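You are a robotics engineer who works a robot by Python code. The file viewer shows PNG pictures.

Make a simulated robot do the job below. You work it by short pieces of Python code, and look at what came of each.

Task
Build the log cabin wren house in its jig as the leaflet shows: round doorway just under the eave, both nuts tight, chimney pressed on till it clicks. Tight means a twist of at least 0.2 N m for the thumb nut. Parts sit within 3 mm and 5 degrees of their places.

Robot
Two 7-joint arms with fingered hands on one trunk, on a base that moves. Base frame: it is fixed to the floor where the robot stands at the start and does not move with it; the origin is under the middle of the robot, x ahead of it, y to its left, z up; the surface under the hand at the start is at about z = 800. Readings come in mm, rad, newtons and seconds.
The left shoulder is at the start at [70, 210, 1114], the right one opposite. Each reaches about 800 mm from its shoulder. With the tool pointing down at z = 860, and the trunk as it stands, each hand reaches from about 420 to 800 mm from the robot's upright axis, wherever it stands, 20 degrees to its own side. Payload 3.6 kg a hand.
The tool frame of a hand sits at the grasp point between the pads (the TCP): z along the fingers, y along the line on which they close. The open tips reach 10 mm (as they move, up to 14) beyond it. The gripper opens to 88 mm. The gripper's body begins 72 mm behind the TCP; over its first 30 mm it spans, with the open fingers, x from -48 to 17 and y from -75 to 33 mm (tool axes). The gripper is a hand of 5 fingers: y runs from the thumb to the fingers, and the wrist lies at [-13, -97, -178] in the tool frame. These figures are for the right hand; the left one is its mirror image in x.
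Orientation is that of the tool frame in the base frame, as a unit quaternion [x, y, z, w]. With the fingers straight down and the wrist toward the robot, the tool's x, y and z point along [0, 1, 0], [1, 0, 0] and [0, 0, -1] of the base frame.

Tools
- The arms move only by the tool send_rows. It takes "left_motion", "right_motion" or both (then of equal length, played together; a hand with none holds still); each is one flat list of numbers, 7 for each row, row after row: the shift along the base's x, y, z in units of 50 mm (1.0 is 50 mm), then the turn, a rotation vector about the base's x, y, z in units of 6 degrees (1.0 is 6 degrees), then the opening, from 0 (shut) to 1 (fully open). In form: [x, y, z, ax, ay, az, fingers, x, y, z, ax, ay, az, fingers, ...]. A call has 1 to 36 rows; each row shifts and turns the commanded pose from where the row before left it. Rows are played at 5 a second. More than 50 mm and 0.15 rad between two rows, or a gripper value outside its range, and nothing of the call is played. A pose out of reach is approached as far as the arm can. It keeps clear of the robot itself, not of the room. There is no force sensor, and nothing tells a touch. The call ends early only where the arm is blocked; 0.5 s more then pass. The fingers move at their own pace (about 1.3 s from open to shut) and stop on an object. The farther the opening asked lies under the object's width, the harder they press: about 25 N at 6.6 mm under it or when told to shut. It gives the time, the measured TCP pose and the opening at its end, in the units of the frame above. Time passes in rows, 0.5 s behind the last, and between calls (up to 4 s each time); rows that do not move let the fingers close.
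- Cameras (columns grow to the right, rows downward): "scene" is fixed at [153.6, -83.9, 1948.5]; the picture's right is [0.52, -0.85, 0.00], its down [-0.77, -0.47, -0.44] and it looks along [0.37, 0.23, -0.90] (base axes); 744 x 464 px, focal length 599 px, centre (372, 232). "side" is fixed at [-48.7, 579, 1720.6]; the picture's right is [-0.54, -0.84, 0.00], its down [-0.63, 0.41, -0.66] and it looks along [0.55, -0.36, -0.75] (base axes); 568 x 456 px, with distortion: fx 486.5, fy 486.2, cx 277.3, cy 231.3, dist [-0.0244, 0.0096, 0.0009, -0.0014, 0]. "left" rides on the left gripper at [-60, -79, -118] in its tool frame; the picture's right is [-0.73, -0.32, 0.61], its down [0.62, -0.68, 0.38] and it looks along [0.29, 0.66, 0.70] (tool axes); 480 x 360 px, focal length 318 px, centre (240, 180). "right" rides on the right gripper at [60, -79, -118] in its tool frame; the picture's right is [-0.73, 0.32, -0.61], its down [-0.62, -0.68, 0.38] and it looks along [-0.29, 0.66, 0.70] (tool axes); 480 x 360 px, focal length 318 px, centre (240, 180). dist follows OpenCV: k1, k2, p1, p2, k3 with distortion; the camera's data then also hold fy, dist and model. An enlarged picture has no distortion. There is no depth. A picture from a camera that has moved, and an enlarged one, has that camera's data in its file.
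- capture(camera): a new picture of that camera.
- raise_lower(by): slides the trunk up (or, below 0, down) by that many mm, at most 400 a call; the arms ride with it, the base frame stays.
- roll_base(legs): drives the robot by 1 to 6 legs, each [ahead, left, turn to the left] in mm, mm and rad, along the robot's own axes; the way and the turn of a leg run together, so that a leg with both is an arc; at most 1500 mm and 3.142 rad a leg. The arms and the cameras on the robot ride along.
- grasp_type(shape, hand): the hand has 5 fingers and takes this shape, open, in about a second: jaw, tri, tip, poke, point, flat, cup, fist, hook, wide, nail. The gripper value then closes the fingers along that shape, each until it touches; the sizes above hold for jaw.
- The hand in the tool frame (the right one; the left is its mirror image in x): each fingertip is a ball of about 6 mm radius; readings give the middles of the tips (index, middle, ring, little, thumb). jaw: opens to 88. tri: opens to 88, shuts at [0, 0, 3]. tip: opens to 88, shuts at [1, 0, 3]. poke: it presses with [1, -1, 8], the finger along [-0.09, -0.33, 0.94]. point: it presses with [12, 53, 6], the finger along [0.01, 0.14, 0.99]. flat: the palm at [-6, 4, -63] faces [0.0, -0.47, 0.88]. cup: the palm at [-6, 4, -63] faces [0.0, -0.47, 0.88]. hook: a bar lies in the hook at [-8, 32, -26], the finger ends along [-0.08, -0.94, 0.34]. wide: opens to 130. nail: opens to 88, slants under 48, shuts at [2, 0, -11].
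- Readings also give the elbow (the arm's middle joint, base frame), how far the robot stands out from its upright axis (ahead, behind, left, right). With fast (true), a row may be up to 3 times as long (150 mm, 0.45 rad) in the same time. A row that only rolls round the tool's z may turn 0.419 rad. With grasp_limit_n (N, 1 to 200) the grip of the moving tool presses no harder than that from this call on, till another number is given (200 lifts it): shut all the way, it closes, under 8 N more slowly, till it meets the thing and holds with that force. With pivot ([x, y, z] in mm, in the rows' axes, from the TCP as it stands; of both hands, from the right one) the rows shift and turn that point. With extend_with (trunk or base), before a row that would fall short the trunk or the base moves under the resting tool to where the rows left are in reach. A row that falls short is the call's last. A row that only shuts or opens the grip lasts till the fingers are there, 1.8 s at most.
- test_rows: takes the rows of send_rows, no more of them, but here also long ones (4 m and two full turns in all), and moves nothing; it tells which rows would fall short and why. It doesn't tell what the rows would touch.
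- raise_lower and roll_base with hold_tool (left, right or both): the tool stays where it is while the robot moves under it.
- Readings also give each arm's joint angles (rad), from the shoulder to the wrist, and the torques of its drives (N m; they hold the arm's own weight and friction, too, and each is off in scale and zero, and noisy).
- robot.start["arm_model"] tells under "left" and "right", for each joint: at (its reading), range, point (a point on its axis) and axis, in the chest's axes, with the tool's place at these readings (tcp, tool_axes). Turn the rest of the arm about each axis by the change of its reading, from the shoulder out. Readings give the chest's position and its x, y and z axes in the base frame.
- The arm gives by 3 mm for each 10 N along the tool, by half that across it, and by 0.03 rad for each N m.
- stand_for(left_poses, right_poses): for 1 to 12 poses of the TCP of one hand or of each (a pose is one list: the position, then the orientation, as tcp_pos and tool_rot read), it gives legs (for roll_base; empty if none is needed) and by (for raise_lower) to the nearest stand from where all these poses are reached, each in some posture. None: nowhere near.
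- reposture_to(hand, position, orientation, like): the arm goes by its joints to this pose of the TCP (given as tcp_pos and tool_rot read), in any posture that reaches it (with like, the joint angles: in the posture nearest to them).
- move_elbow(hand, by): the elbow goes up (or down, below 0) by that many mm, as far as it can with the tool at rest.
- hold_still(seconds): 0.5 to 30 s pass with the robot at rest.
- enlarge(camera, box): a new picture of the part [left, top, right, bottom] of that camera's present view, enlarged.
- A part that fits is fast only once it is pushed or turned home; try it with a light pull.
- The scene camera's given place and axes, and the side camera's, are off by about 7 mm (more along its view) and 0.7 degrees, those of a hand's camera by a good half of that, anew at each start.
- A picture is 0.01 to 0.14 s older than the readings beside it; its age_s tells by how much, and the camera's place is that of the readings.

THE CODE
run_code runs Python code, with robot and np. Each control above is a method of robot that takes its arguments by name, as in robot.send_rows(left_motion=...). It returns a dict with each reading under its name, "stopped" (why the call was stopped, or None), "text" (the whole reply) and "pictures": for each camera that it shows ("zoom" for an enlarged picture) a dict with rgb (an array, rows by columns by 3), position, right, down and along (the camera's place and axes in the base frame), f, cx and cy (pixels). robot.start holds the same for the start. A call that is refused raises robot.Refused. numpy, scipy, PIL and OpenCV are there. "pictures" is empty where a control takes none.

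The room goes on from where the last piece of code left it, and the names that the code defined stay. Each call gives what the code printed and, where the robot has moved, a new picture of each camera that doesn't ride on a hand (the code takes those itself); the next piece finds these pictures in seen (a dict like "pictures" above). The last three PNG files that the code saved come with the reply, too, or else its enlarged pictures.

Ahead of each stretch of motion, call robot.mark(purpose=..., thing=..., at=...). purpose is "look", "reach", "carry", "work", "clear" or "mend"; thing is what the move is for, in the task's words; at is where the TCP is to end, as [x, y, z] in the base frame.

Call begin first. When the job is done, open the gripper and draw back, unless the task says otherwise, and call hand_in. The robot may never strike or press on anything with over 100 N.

Request:
begin()

```text
The code runs in /workdir/runs/start0.
time_s: 0.0
left_tcp_pos: [429.4, 398.2, 1107.5]
left_tool_rot: [0.707, 0.707, 0.0, -0.001]
left_finger_gap: 87.6
left_shape: jaw
left_fingertips: [[-5.4, 48.9, 1.7], [8.6, 50.3, 3.0], [22.8, 49.7, -0.2], [34.9, 48.0, -16.5], [0.9, -50.0, 0.9]]
left_joint angles: [0.374, 1.962, -0.049, 2.007, 1.796, -1.117, 0.429]
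left_joint torques: [4.89, 7.24, 7.74, -1.83, -0.14, 0.72, -0.01]
left_elbow: [54.8, 494.9, 1231.6]
right_tcp_pos: [555.2, -118.1, 1034.3]
right_tool_rot: [0.707, 0.707, 0.0, -0.001]
right_finger_gap: 87.5
right_shape: jaw
right_fingertips: [[4.8, 49.0, 1.7], [-8.5, 49.6, 2.9], [-22.7, 49.7, -1.0], [-36.4, 48.0, -15.9], [0.1, -50.1, 0.7]]
right_joint angles: [1.82, 0.702, -1.571, 1.852, -1.937, 1.412, -1.962]
right_joint torques: [9.2, -1.27, 8.69, -1.8, -0.48, -0.34, -0.13]
right_elbow: [314.4, -384.7, 1176.1]
trunk travel left (down, up): [-650.0, 290.0]
robot x, y, heading: [1.3, 1.5, -0.001]
stands out: [620.0, 267.0, 569.0, 447.0]
chest position: [2.2, 1.6, 1114.7]
chest axes: [[1.0, 0.0, -0.0022], [0.0, 1.0, -0.0008], [0.0022, 0.0008, 1.0]]
at 0 s; pictures: scene, side
```

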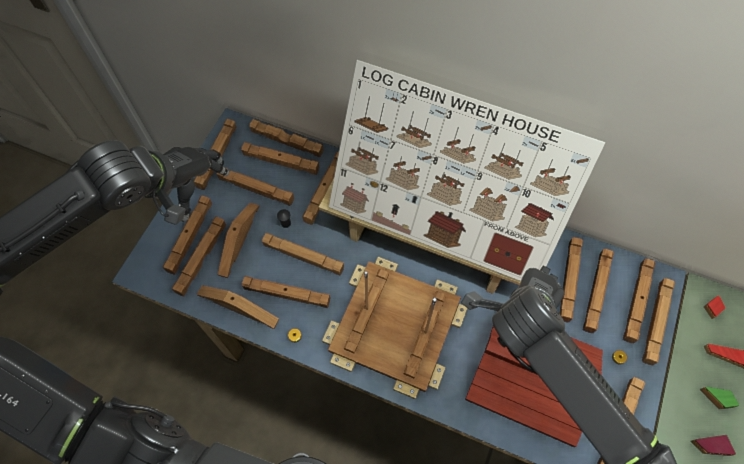

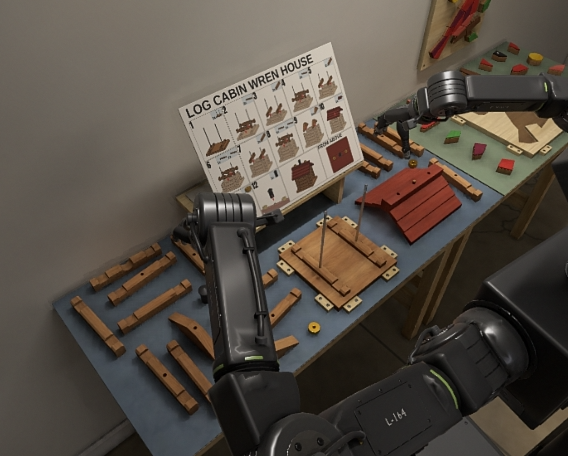

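```python
from PIL import Image
print(robot.start.keys())
def zoom(cam, box, name=None):
    r = robot.enlarge(camera=cam, box=box)
    p = r['pictures']['zoom']
    if name: Image.fromarray(p['rgb']).save(name)
    return p
p=zoom('scene',[320,50,610,290],'a.png')
print(p['rgb'].shape, {k:v for k,v in p.items() if k!='rgb'})
print(robot.start['arm_model'])
```

```text
dict_keys(['stopped', 'text', 'time_s', 'left_tcp_pos', 'left_tool_rot', 'left_finger_gap', 'left_shape', 'left_fingertips', 'left_joint angles', 'left_joint torques', 'left_elbow', 'right_tcp_pos', 'right_tool_rot', 'right_finger_gap', 'right_shape', 'right_fingertips', 'right_joint angles', 'right_joint torques', 'right_elbow', 'trunk travel left (down, up)', 'robot x, y, heading', 'stands out', 'chest position', 'chest axes', 'pictures', 'arm_model'])
(464, 744, 3) {'position': array([ 153.6,  -83.9, 1948.5]), 'right': array([ 0.5191, -0.8547,  0.    ]), 'down': array([-0.7687, -0.4669, -0.4373]), 'along': array([ 0.3737,  0.227 , -0.8993]), 'f': 1158.3, 'cx': 192.2, 'cy': 351.9, 'age_s': 0.134}
{'left': {'at': [0.37402, 1.96158, -0.04922, 2.00678, 1.79559, -1.11666, 0.42848], 'range': [[-1.15192, 2.96706], [-0.40143, 2.56563], [-2.56563, 2.56563], [0.03491, 2.51327], [-2.86234, 2.86234], [-1.41372, 1.41372], [-3.00197, 3.00197]], 'point': [[67.5, 141.4, 0.4], [67.5, 209.3, 0.5], [54.6, 294.4, 33.2], [52.1, 493.4, 118.9], [145.4, 483.2, 145.7], [326.9, 409.2, 174.2], [360.1, 409.3, 130.4]], 'axis': [[0.0, -1.0, -0.0008], [0.9301, -0.0003, 0.3674], [0.14, -0.9243, -0.3551], [0.2936, 0.3812, -0.8766], [-0.9163, 0.3737, -0.1443], [-0.3311, -0.9093, -0.2521], [-0.6045, -0.0007, 0.7966]], 'slides': [False, False, False, False, False, False, False], 'tcp': [424.4, 396.8, -3.3], 'tool_axes': [[0.0001, 1.0, 0.001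], [1.0, -0.0002, 0.0034], [0.0034, 0.001, -1.0]]}, 'right': {'at': [1.81968, 0.70145, -1.57045, 1.85162, -1.93714, 1.41197, -1.96227], 'range': [[-1.15192, 2.96706], [-0.40143, 2.56563], [-2.56563, 2.56563], [0.03491, 2.51327], [-2.86234, 2.86234], [-1.41372, 1.41372], [-3.00197, 3.00197]], 'point': [[67.5, -143.3, 0.2], [67.5, -211.2, 0.1], [135.6, -270.6, 17.5], [312.7, -387.0, 62.9], [375.3, -313.9, 79.1], [453.6, -133.1, 99.4], [486.9, -133.1, 55.6]], 'axis': [[0.0, -1.0, -0.0008], [0.2486, 0.0008, -0.9686], [0.7399, -0.6455, 0.1893], [-0.2488, -0.0011, 0.9686], [0.3955, 0.9127, 0.1026], [-0.7363, 0.3819, -0.5585], [0.6046, 0.0008, -0.7965]], 'slides': [False, False, False, False, False, False, False], 'tcp': [551.1, -120.4, -78.1], 'tool_axes': [[-0.0001, 1.0, 0.0009], [1.0, 0.0001, 0.0035], [0.0035, 0.0009, -1.0]]}}
at 0 s; pictures: a.png
```

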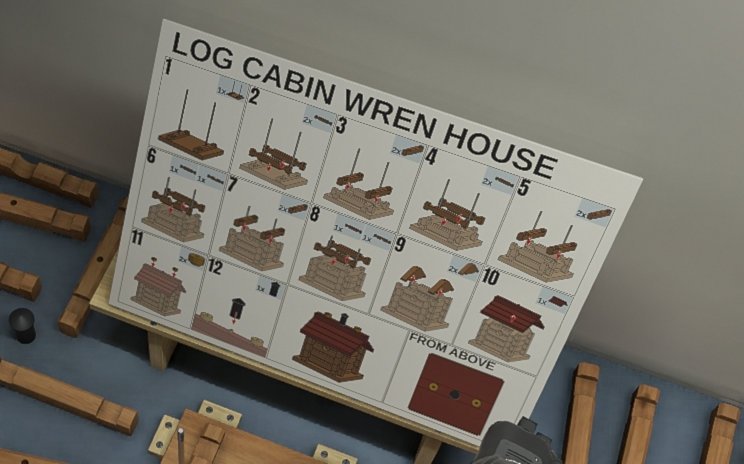

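```python
p=zoom('scene',[345,75,469,152],'a.png')
p=zoom('scene',[425,100,589,202],'b.png')
p=zoom('scene',[335,122,459,199],'c.png')
```

```text
at 0 s; pictures: a.png, b.png, c.png
```

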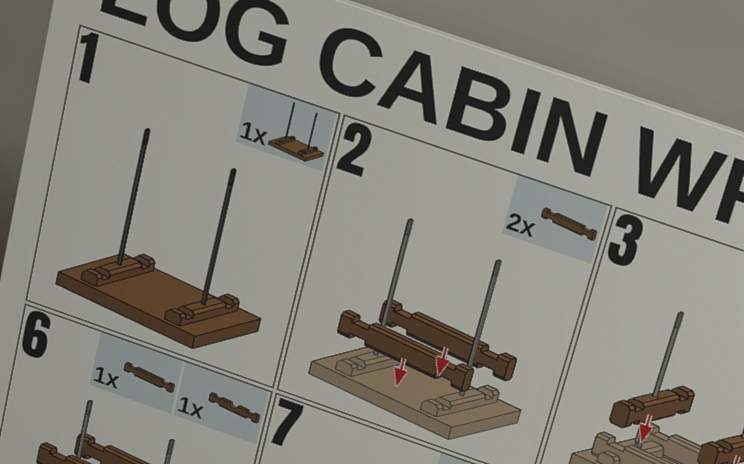

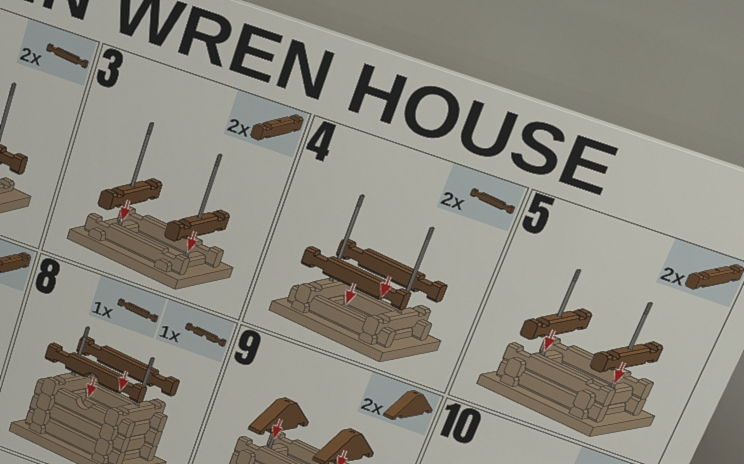

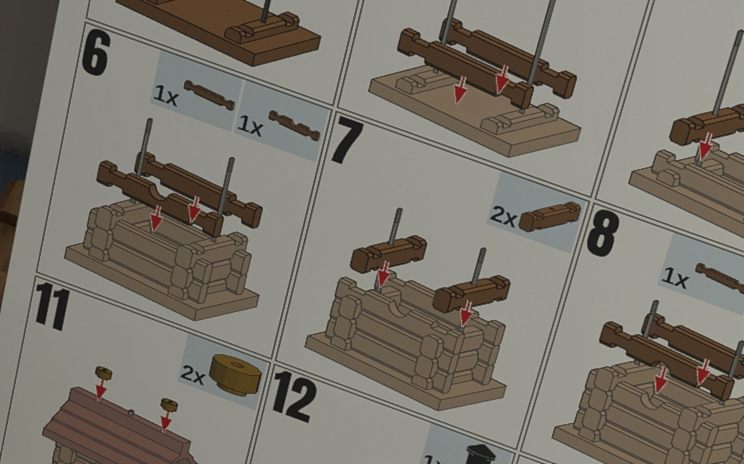

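```python
p=zoom('scene',[420,150,564,240],'a.png')
p=zoom('scene',[320,165,444,242],'b.png')
p=zoom('scene',[415,200,539,277],'c.png')
```

```text
at 0 s; pictures: a.png, b.png, c.png
```

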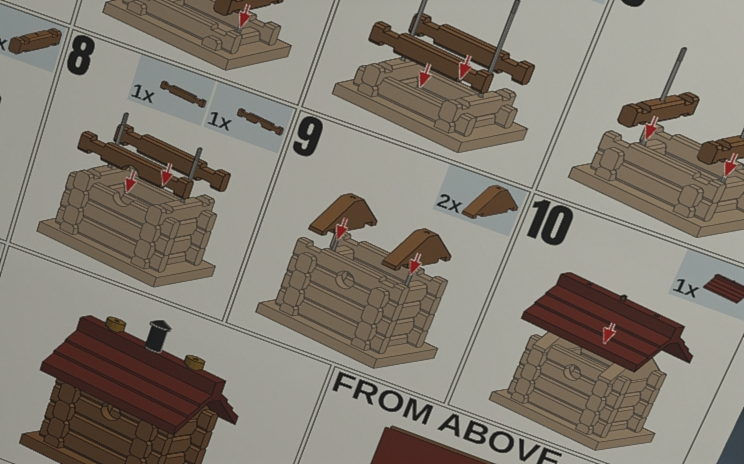

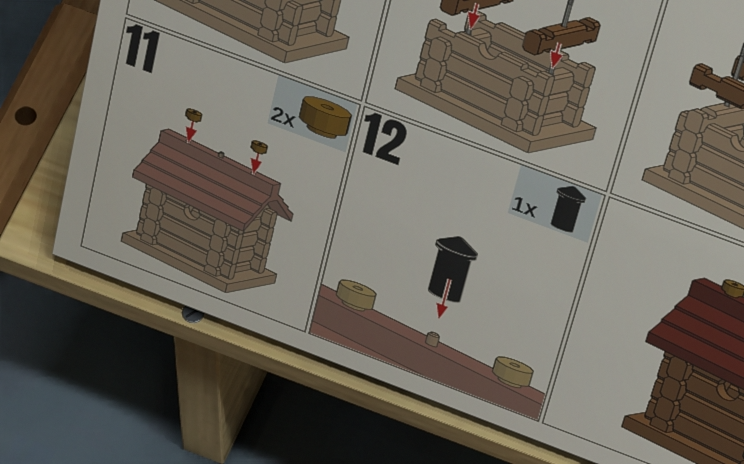

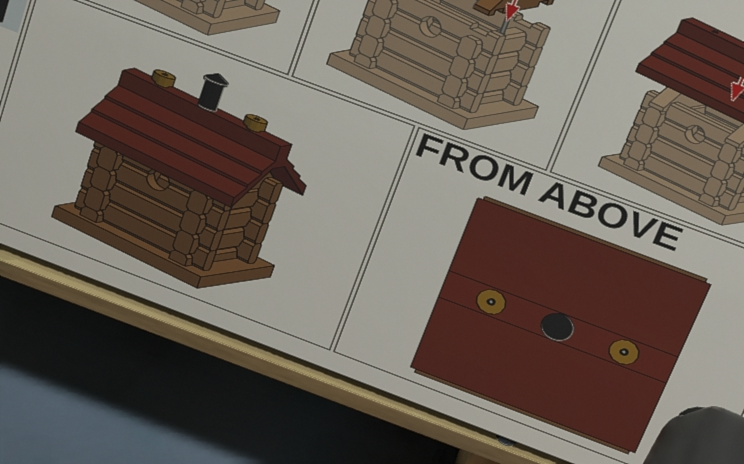

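```python
p=zoom('scene',[180,105,350,225],'a.png')
p=zoom('scene',[150,190,360,350],'b.png')
p=zoom('scene',[310,250,480,405],'c.png')
```

```text
at 0 s; pictures: a.png, b.png, c.png
```

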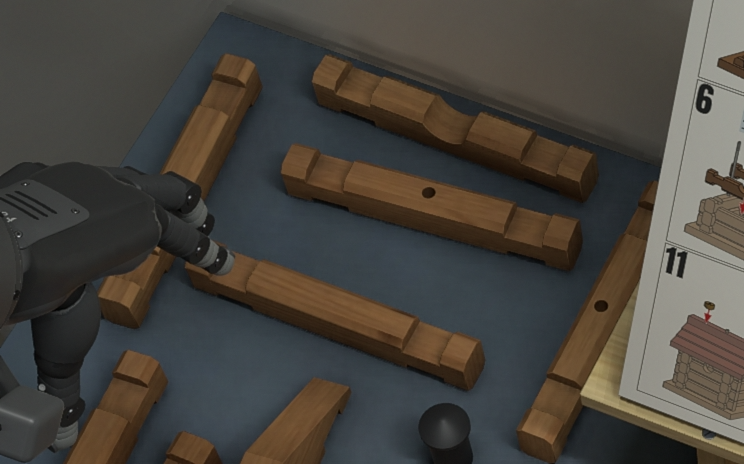

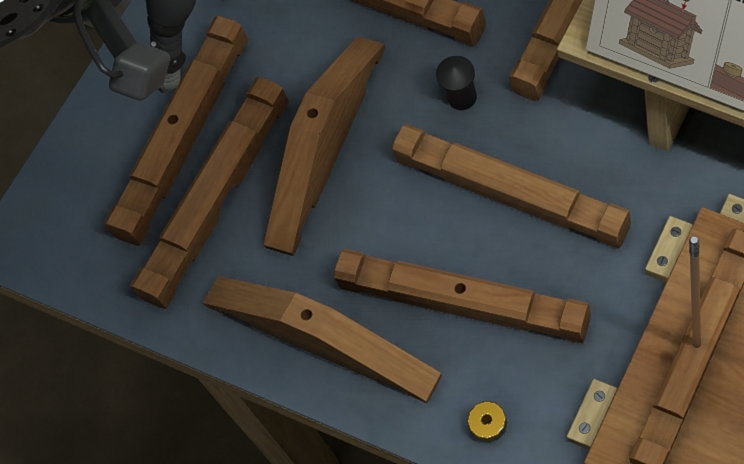

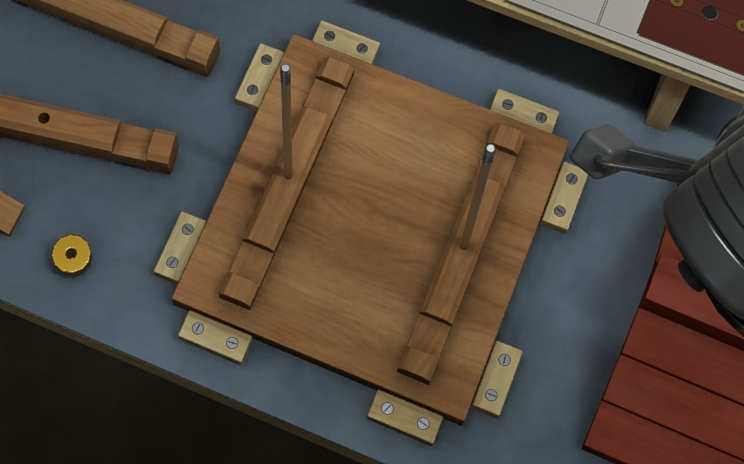

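```python
p=zoom('scene',[450,225,700,455],'a.png')
p=zoom('side',[60,230,250,420],'b.png')
p=zoom('side',[340,110,500,250],'c.png')
```

```text
at 0 s; pictures: a.png, b.png, c.png
```

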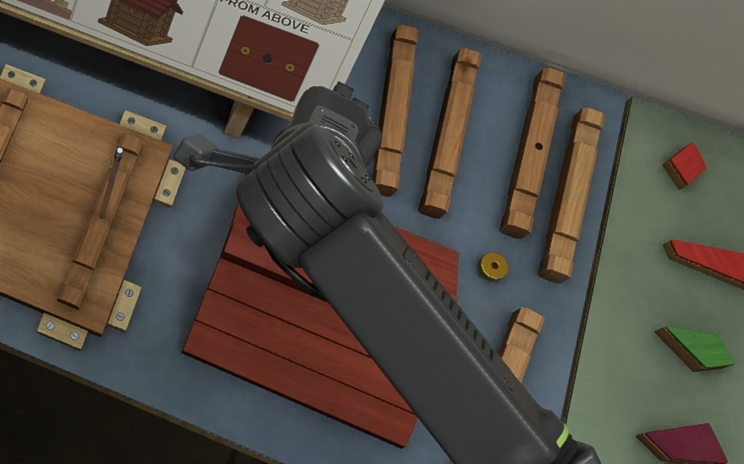

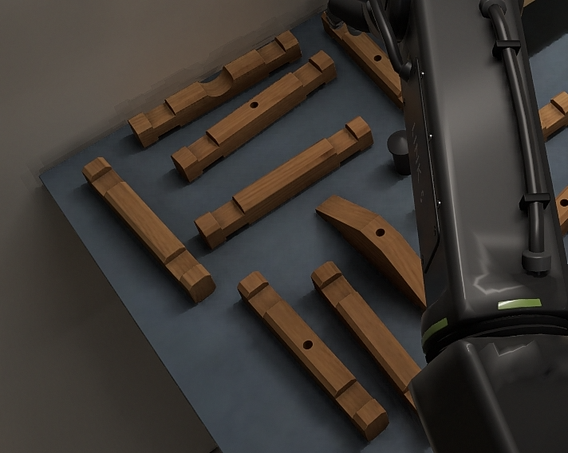

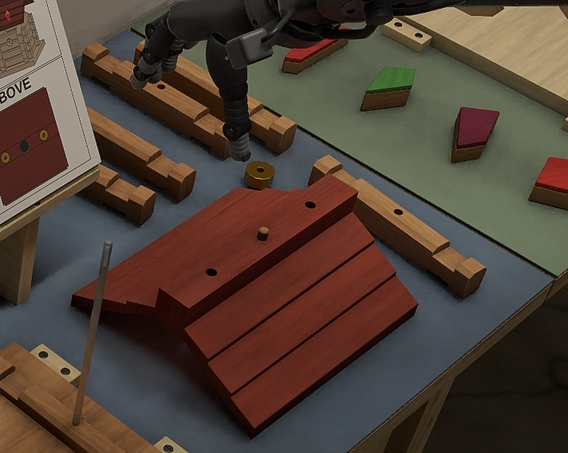

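```python
def cap(cam, name=None):
    r = robot.capture(camera=cam)
    p = r['pictures'][cam]
    if name: Image.fromarray(p['rgb']).resize((p['rgb'].shape[1]*2,p['rgb'].shape[0]*2),Image.LANCZOS).save(name)
    return p
pl=cap('left','a.png'); pr=cap('right','b.png')
print({k:v for k,v in pl.items() if k!='rgb'})
print({k:v for k,v in robot.start['pictures']['side'].items() if k!='rgb'})
p=zoom('side',[250,200,410,340],'c.png')
```

```text
{'position': array([ 349.2,  338.7, 1228.2]), 'right': array([-0.3244, -0.7261, -0.6062]), 'down': array([-0.6815,  0.6239, -0.3825]), 'along': array([ 0.656 ,  0.2891, -0.6972]), 'f': 317.8, 'cx': 240.0, 'cy': 180.0, 'age_s': 0.134}
{'position': array([ -48.7,  579. , 1720.6]), 'right': array([-0.5437, -0.8393,  0.    ]), 'down': array([-0.6311,  0.4088, -0.6593]), 'along': array([ 0.5533, -0.3584, -0.7519]), 'f': 486.5, 'cx': 277.3, 'cy': 231.3, 'fy': 486.2, 'dist': array([-0.0244,  0.0096,  0.0009, -0.0014,  0.    ]), 'model': 'radial', 'age_s': 0.121}
at 0 s; pictures: a.png, b.png, c.png
```

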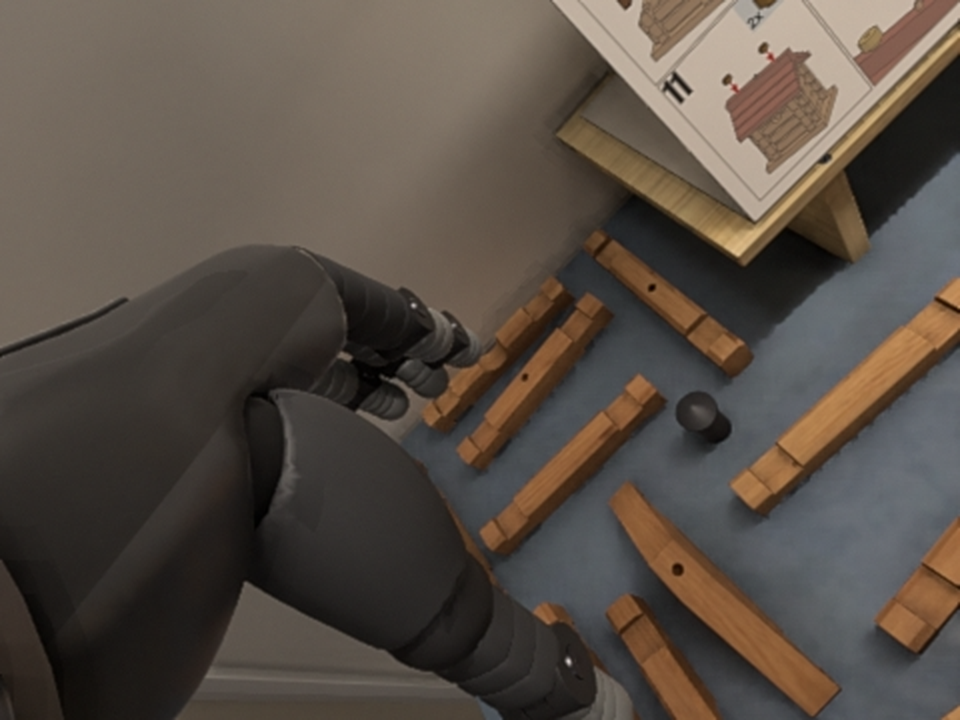

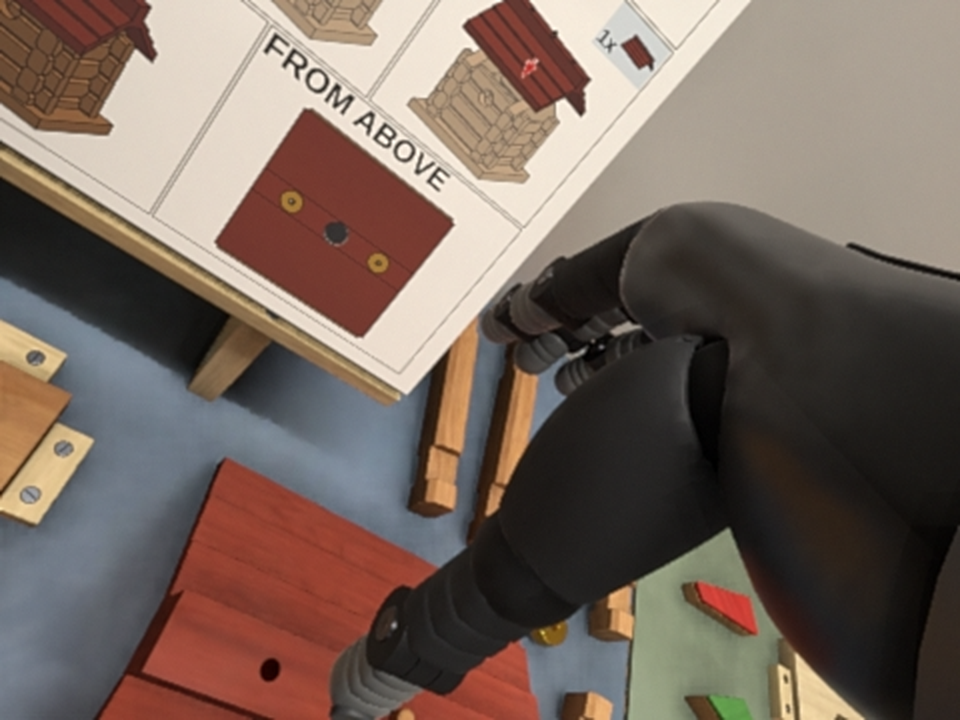

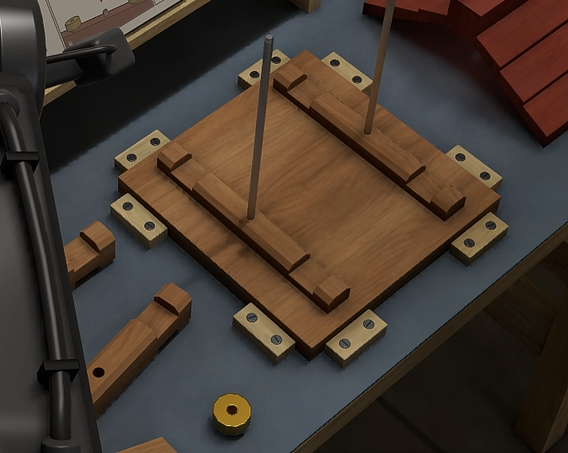

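```python
import cv2, pickle
from scipy.spatial.transform import Rotation as Rot
from scipy.optimize import least_squares
def camR(p): return np.array([p['right'],p['down'],p['along']],float)
def proj(p,X):
    X=np.atleast_2d(np.asarray(X,float)); c=(X-p['position'])@camR(p).T
    return np.stack([p['cx']+p['f']*c[:,0]/c[:,2], p['cy']+p.get('fy',p['f'])*c[:,1]/c[:,2]],1)
def ray(p,uv):
    d=np.array([(uv[0]-p['cx'])/p['f'],(uv[1]-p['cy'])/p.get('fy',p['f']),1.0]); d=np.linalg.solve(camR(p),d); return d/np.linalg.norm(d)
def onz(p,uv,z):
    d=ray(p,uv); return p['position']+d*(z-p['position'][2])/d[2]
def tri(obs):
    A=np.zeros((3,3));b=np.zeros(3)
    for p,uv in obs:
        d=ray(p,uv);M=np.eye(3)-np.outer(d,d);A+=M;b+=M@p['position']
    X=np.linalg.solve(A,b)
    return X,[float(np.linalg.norm(np.cross(X-p['position'],ray(p,uv)))) for p,uv in obs]
for cam,box in (('scene',[300,250,424,327]),('scene',[300,250,424,328]),('side',[250,200,344,276]),('side',[60,300,154,376])):
    p=zoom(cam,box); print(cam,box,p['rgb'].shape,{k:v for k,v in p.items() if k!='rgb'})
```

```text
scene [300, 250, 424, 327] (464, 744, 3) {'position': array([ 153.6,  -83.9, 1948.5]), 'right': array([ 0.5191, -0.8547,  0.    ]), 'down': array([-0.7687, -0.4669, -0.4373]), 'along': array([ 0.3737,  0.227 , -0.8993]), 'f': 3594.7, 'cx': 432.0, 'cy': -107.0, 'age_s': 0.134}
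scene [300, 250, 424, 328] (464, 744, 3) {'position': array([ 153.6,  -83.9, 1948.5]), 'right': array([ 0.5191, -0.8547,  0.    ]), 'down': array([-0.7687, -0.4669, -0.4373]), 'along': array([ 0.3737,  0.227 , -0.8993]), 'f': 3563.9, 'cx': 431.5, 'cy': -107.1, 'age_s': 0.134}
side [250, 200, 344, 276] (453, 568, 3) {'position': array([ -48.7,  579. , 1720.6]), 'right': array([-0.5437, -0.8393,  0.    ]), 'down': array([-0.6311,  0.4088, -0.6593]), 'along': array([ 0.5533, -0.3584, -0.7519]), 'f': 2897.4, 'cx': 166.3, 'cy': 186.6, 'age_s': 0.121}
side [60, 300, 154, 376] (453, 568, 3) {'position': array([ -48.7,  579. , 1720.6]), 'right': array([-0.5437, -0.8393,  0.    ]), 'down': array([-0.6311,  0.4088, -0.6593]), 'along': array([ 0.5533, -0.3584, -0.7519]), 'f': 2878.6, 'cx': 1294.2, 'cy': -407.0, 'age_s': 0.121}
at 0 s; pictures: 019_zoom.png, 020_zoom.png, 021_zoom.png
```

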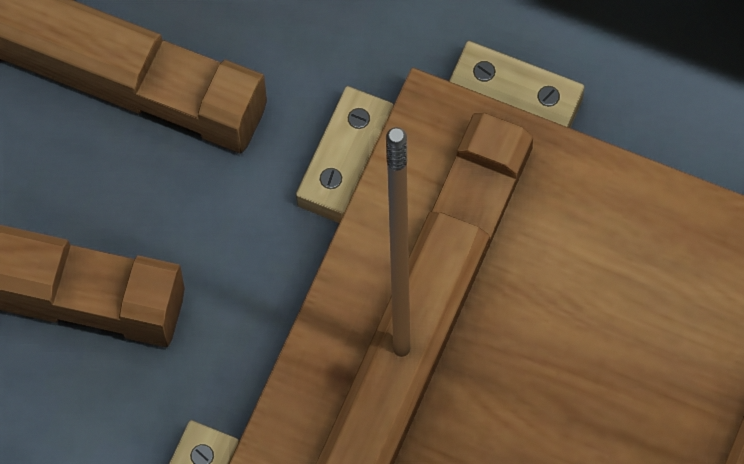

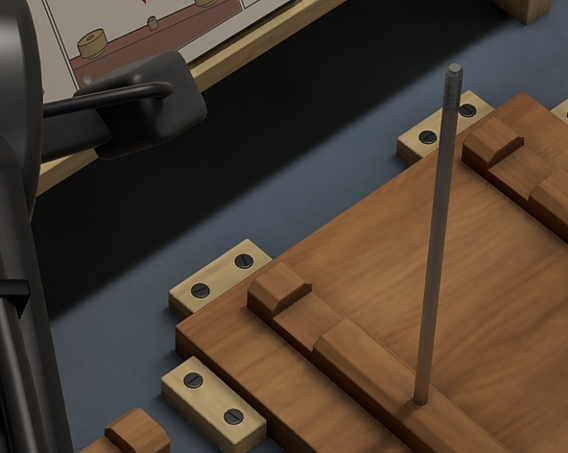

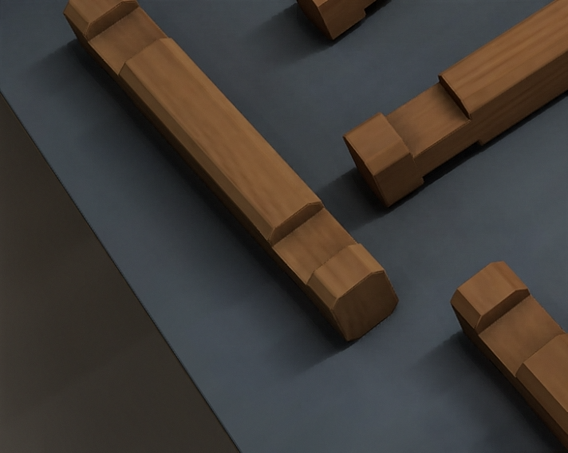

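```python
def mosaic(cam, box, S=6):
    base = robot.start['pictures'][cam] if cam in ('scene','side') else None
    tw,th = {'scene':(124,77),'side':(94,75),'left':(80,60),'right':(80,60)}[cam]
    if base is None: base=cap(cam)
    f=base['f']*S
    W=int((box[2]-box[0])*S);H=int((box[3]-box[1])*S)
    M=dict(position=np.array(base['position']),right=base['right'],down=base['down'],along=base['along'],f=f,cx=(base['cx']-box[0])*S,cy=(base['cy']-box[1])*S)
    img=np.zeros((H,W,3),np.float32);wt=np.zeros((H,W),np.float32)
    Wf,Hf=base['rgb'].shape[1],base['rgb'].shape[0]
    xs=np.linspace(box[0],max(box[0],box[2]-tw),int(np.ceil((box[2]-box[0]-tw)/(tw-8)))+1)
    ys=np.linspace(box[1],max(box[1],box[3]-th),int(np.ceil((box[3]-box[1]-th)/(th-8)))+1)
    for y in ys:
        for x in xs:
            x0=int(min(x,Wf-tw));y0=int(min(y,Hf-th))
            p=zoom(cam,[x0,y0,x0+tw,y0+th])
            s=f/p['f']
            A=np.array([[s,0,M['cx']-0.5-s*(p['cx']-0.5)],[0,s,M['cy']-0.5-s*(p['cy']-0.5)]])
            h,w=p['rgb'].shape[:2]
            ww=np.minimum(np.minimum(np.arange(w)+1,w-np.arange(w))[None,:],np.minimum(np.arange(h)+1,h-np.arange(h))[:,None]).astype(np.float32)
            ww=np.minimum(ww,30)
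            wi=cv2.warpAffine(ww,A,(W,H))
            img+=cv2.warpAffine(p['rgb'].astype(np.float32),A,(W,H),flags=cv2.INTER_CUBIC,borderMode=cv2.BORDER_REPLICATE)*wi[...,None];wt+=wi
    M['rgb']=np.clip(img/np.maximum(wt,1e-6)[...,None],0,255).astype(np.uint8)
    return M
import time
t=time.time()
MS=mosaic('scene',[110,95,700,464]); print(time.time()-t)
MD=mosaic('side',[45,105,510,430]); print(time.time()-t)
Image.fromarray(MS['rgb']).save('MS0.png');Image.fromarray(MD['rgb']).save('MD0.png')
def ortho(p,z,xr,yr,s=1.0):
    # image: up = +x, left = +y
    H=int((xr[1]-xr[0])*s);W=int((yr[1]-yr[0])*s)
    X=xr[1]-(np.arange(H)+0.5)/s;Y=yr[1]-(np.arange(W)+0.5)/s
    XX,YY=np.meshgrid(X,Y,indexing='ij')
    uv=proj(p,np.stack([XX.ravel(),YY.ravel(),np.full(XX.size,z)],1))-0.5
    return cv2.remap(p['rgb'],uv[:,0].reshape(H,W).astype(np.float32),uv[:,1].reshape(H,W).astype(np.float32),cv2.INTER_LINEAR)
def grid(im,xr,yr,s,step=50):
    im=im.copy()
    for x in np.arange(np.ceil(xr[0]/step)*step,xr[1],step):
        v=int((xr[1]-x)*s);cv2.line(im,(0,v),(12,v),(255,255,0),1);cv2.putText(im,'%d'%x,(14,v+4),0,0.4,(255,255,0),1)
        for y in np.arange(np.ceil(yr[0]/step)*step,yr[1],step):
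            u=int((yr[1]-y)*s);cv2.drawMarker(im,(u,v),(0,255,255),cv2.MARKER_CROSS,5,1)
    for y in np.arange(np.ceil(yr[0]/step)*step,yr[1],step):
        u=int((yr[1]-y)*s);cv2.putText(im,'%d'%y,(u-12,12),0,0.4,(255,255,0),1)
    return im
xr=(200,1100);yr=(-550,850)
Image.fromarray(grid(ortho(MS,820,xr,yr,1.1),xr,yr,1.1,100)).save('a.png')
Image.fromarray(grid(ortho(MD,820,xr,yr,1.1),xr,yr,1.1,100)).save('b.png')
```

```text
91.83938503265381
155.40675377845764
at 0 s; pictures: a.png, b.png
```

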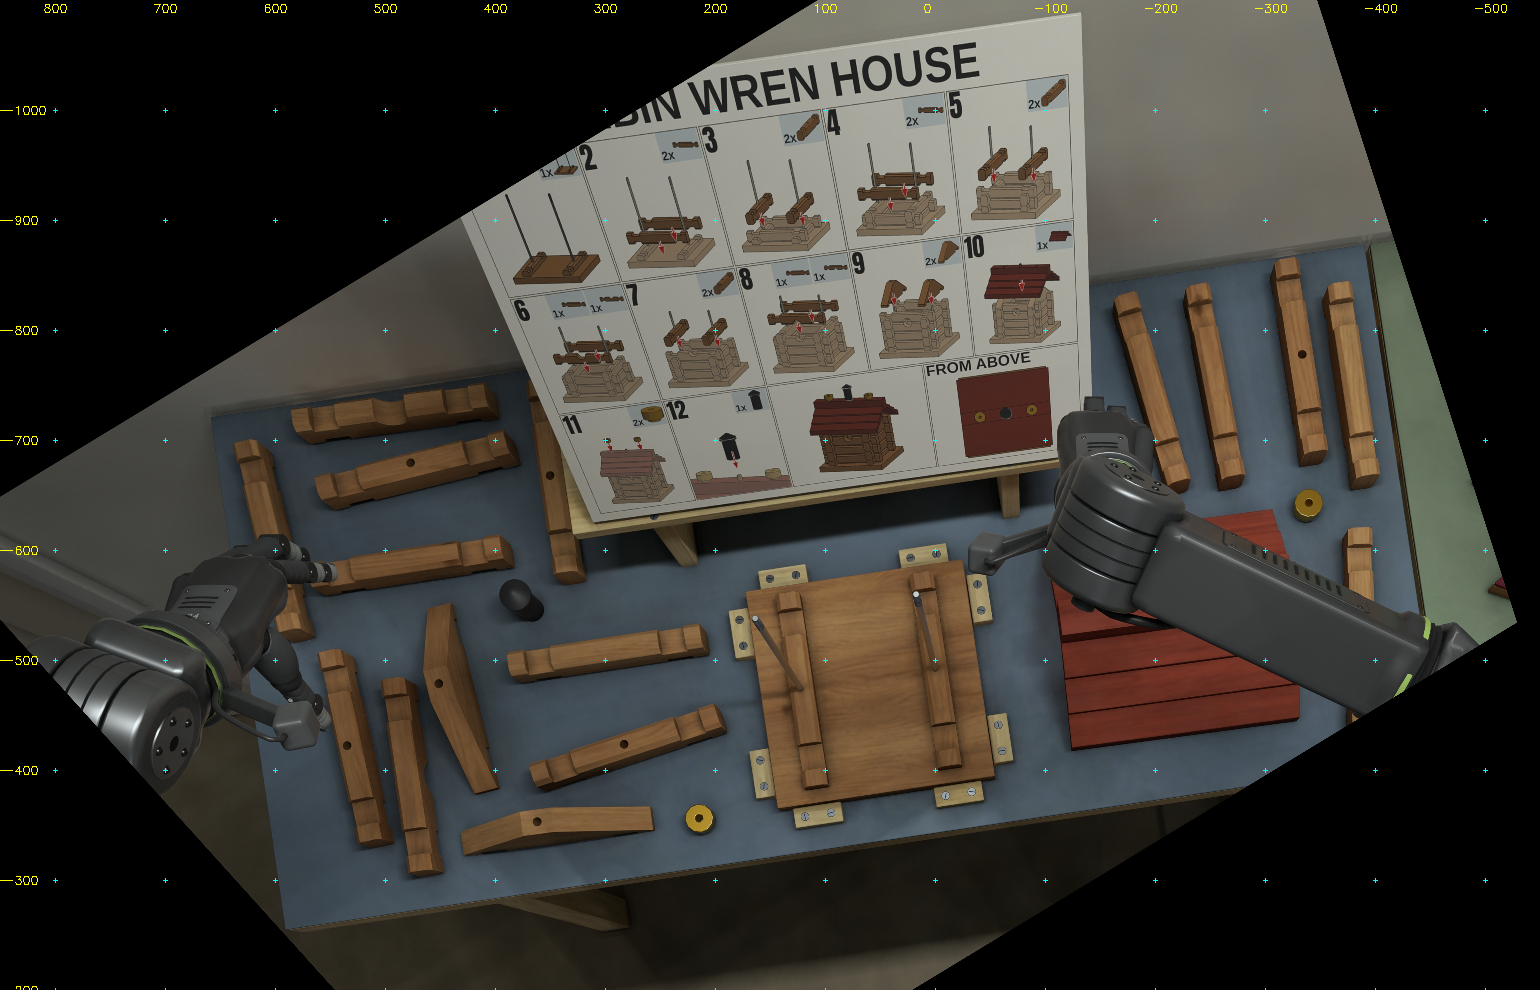

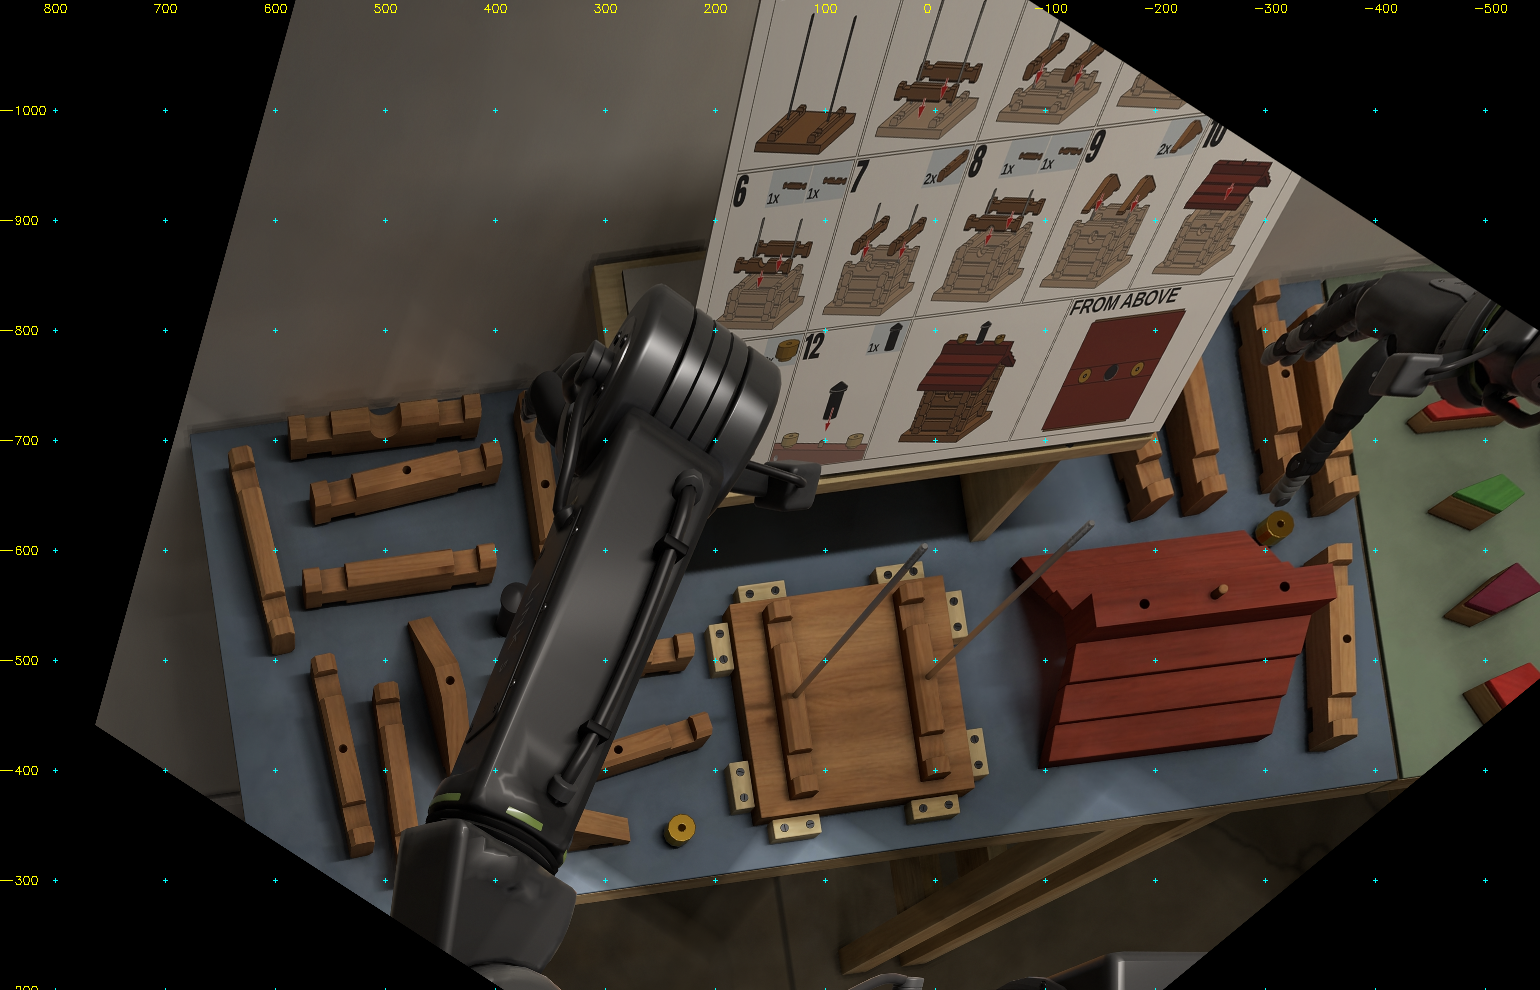

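```python
def crop(p,box,name=None,sc=1,step=50,marks=None,gam=1.0):
    x0,y0,x1,y1=[int(v) for v in box]
    H,W=p['rgb'].shape[:2]
    im=np.zeros((y1-y0,x1-x0,3),np.uint8)
    a0,b0,a1,b1=max(x0,0),max(y0,0),min(x1,W),min(y1,H)
    im[b0-y0:b1-y0,a0-x0:a1-x0]=p['rgb'][b0:b1,a0:a1]
    if gam!=1: im=(255*(im/255.)**gam).astype(np.uint8)
    im=cv2.resize(im,None,fx=sc,fy=sc,interpolation=cv2.INTER_CUBIC)
    if step:
        for x in range(int(np.ceil(x0/step))*step,x1,step):
            u=int((x-x0)*sc);cv2.line(im,(u,0),(u,8),(255,255,0),1);cv2.putText(im,str(x),(u-12,20),0,0.38,(255,255,0),1)
        for y in range(int(np.ceil(y0/step))*step,y1,step):
            v=int((y-y0)*sc);cv2.line(im,(0,v),(8,v),(255,255,0),1);cv2.putText(im,str(y),(10,v+4),0,0.38,(255,255,0),1)
    if marks is not None:
        for m in marks:
            cv2.drawMarker(im,(int((m[0]-x0)*sc),int((m[1]-y0)*sc)),(0,255,0),cv2.MARKER_CROSS,9,1)
    if name: Image.fromarray(im).save(name)
    return im
print(MS['rgb'].shape,MD['rgb'].shape)
crop(MS,[250,550,1450,1550],'a.png',step=100,gam=0.7)
crop(MS,[450,100,1450,850],'b.png',step=100,gam=0.7)
crop(MS,[2600,800,3500,2000],'c.png',step=100,gam=0.7)
```

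```text
(2214, 3540, 3) (1950, 2790, 3)
at 0 s; pictures: a.png, b.png, c.png
```

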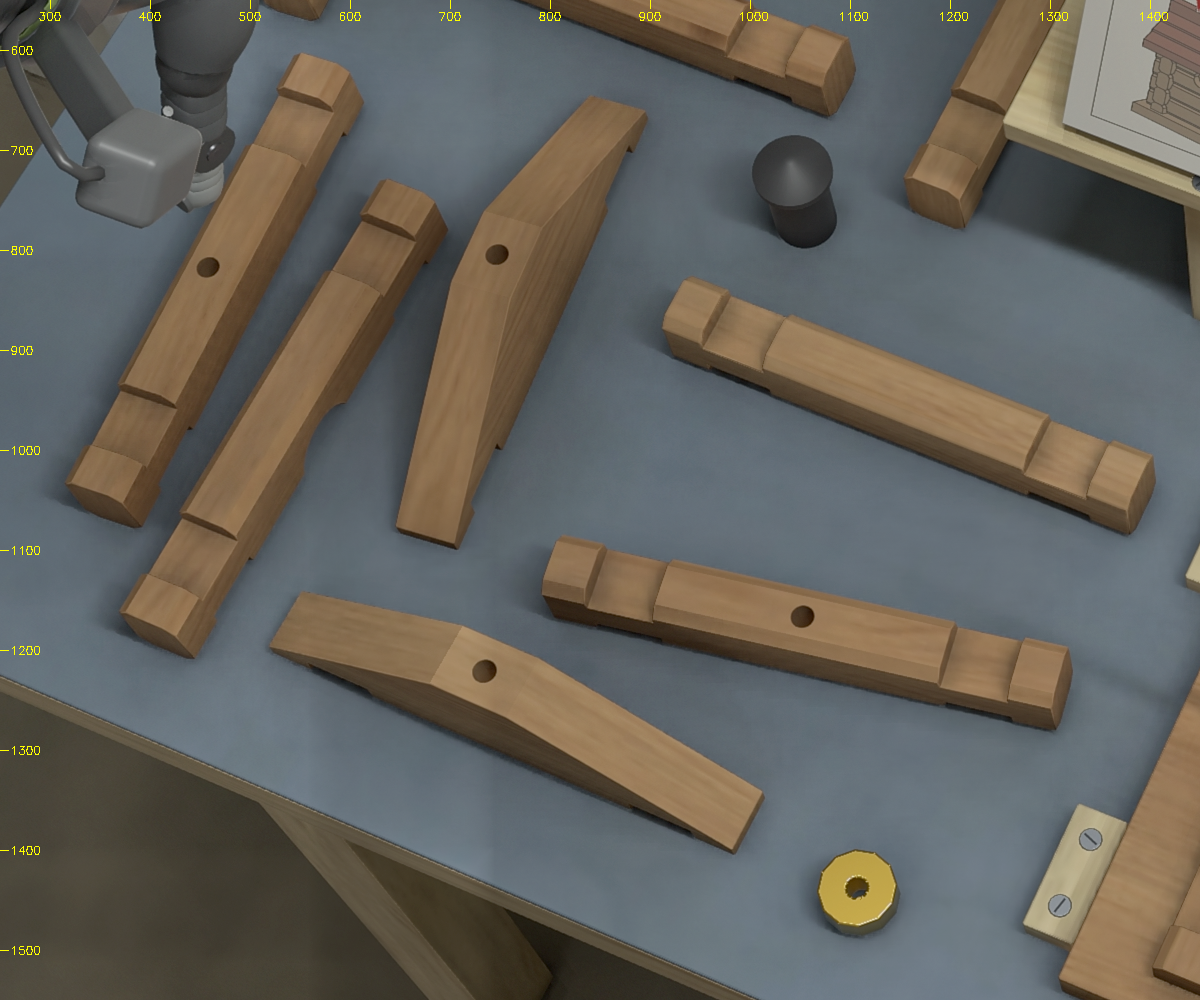

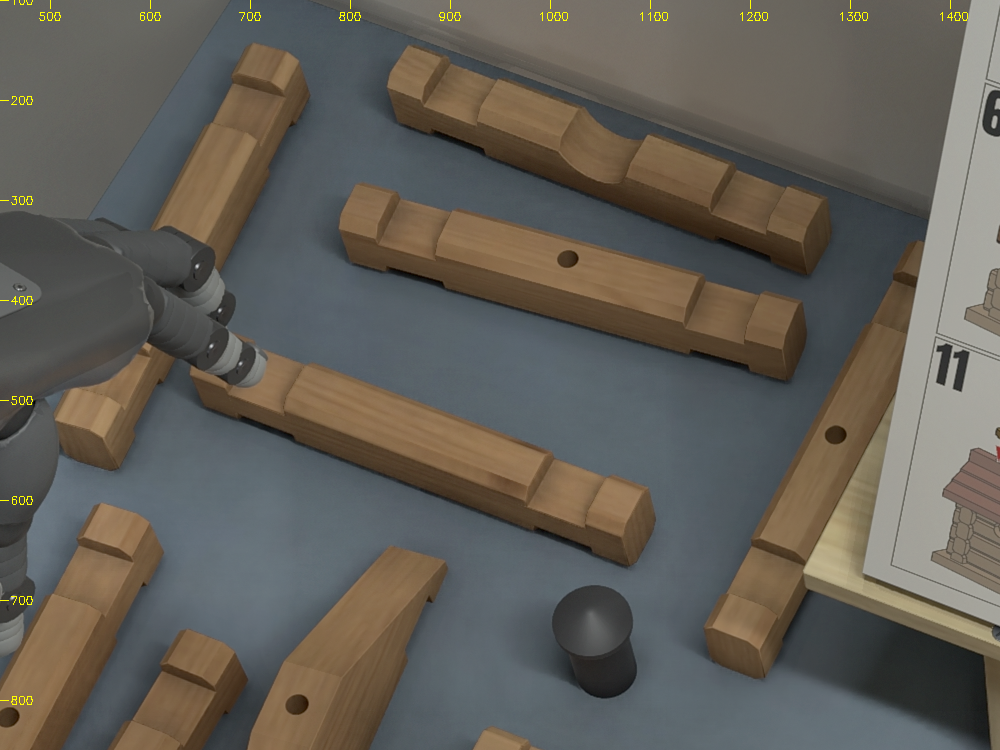

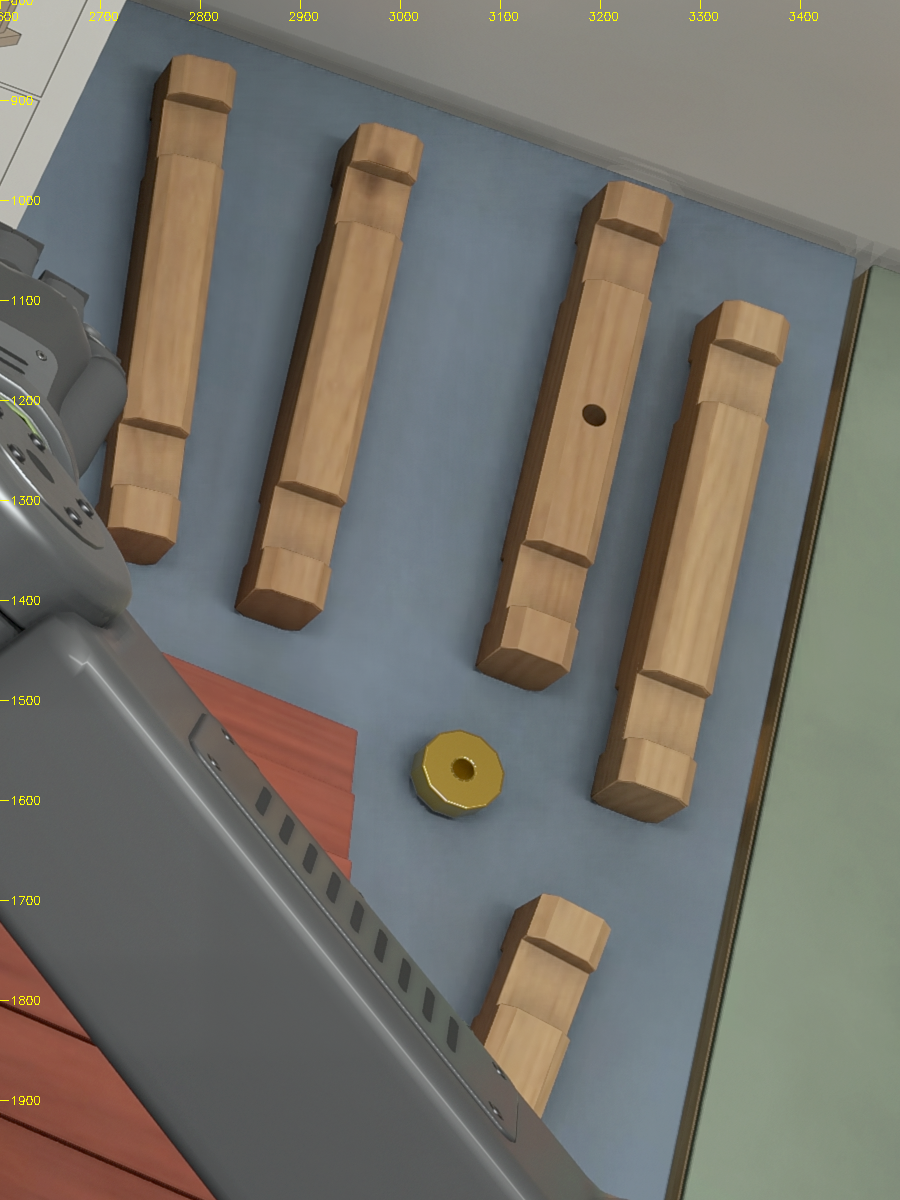

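```python
crop(MS,[1200,900,2250,1900],'a.png',step=100,gam=0.7)
crop(MD,[1300,400,2250,1450],'b.png',step=100,gam=0.7)
crop(MD,[100,750,1100,1950],'c.png',step=100,gam=0.7)
```

```text
at 0 s; pictures: a.png, b.png, c.png
```

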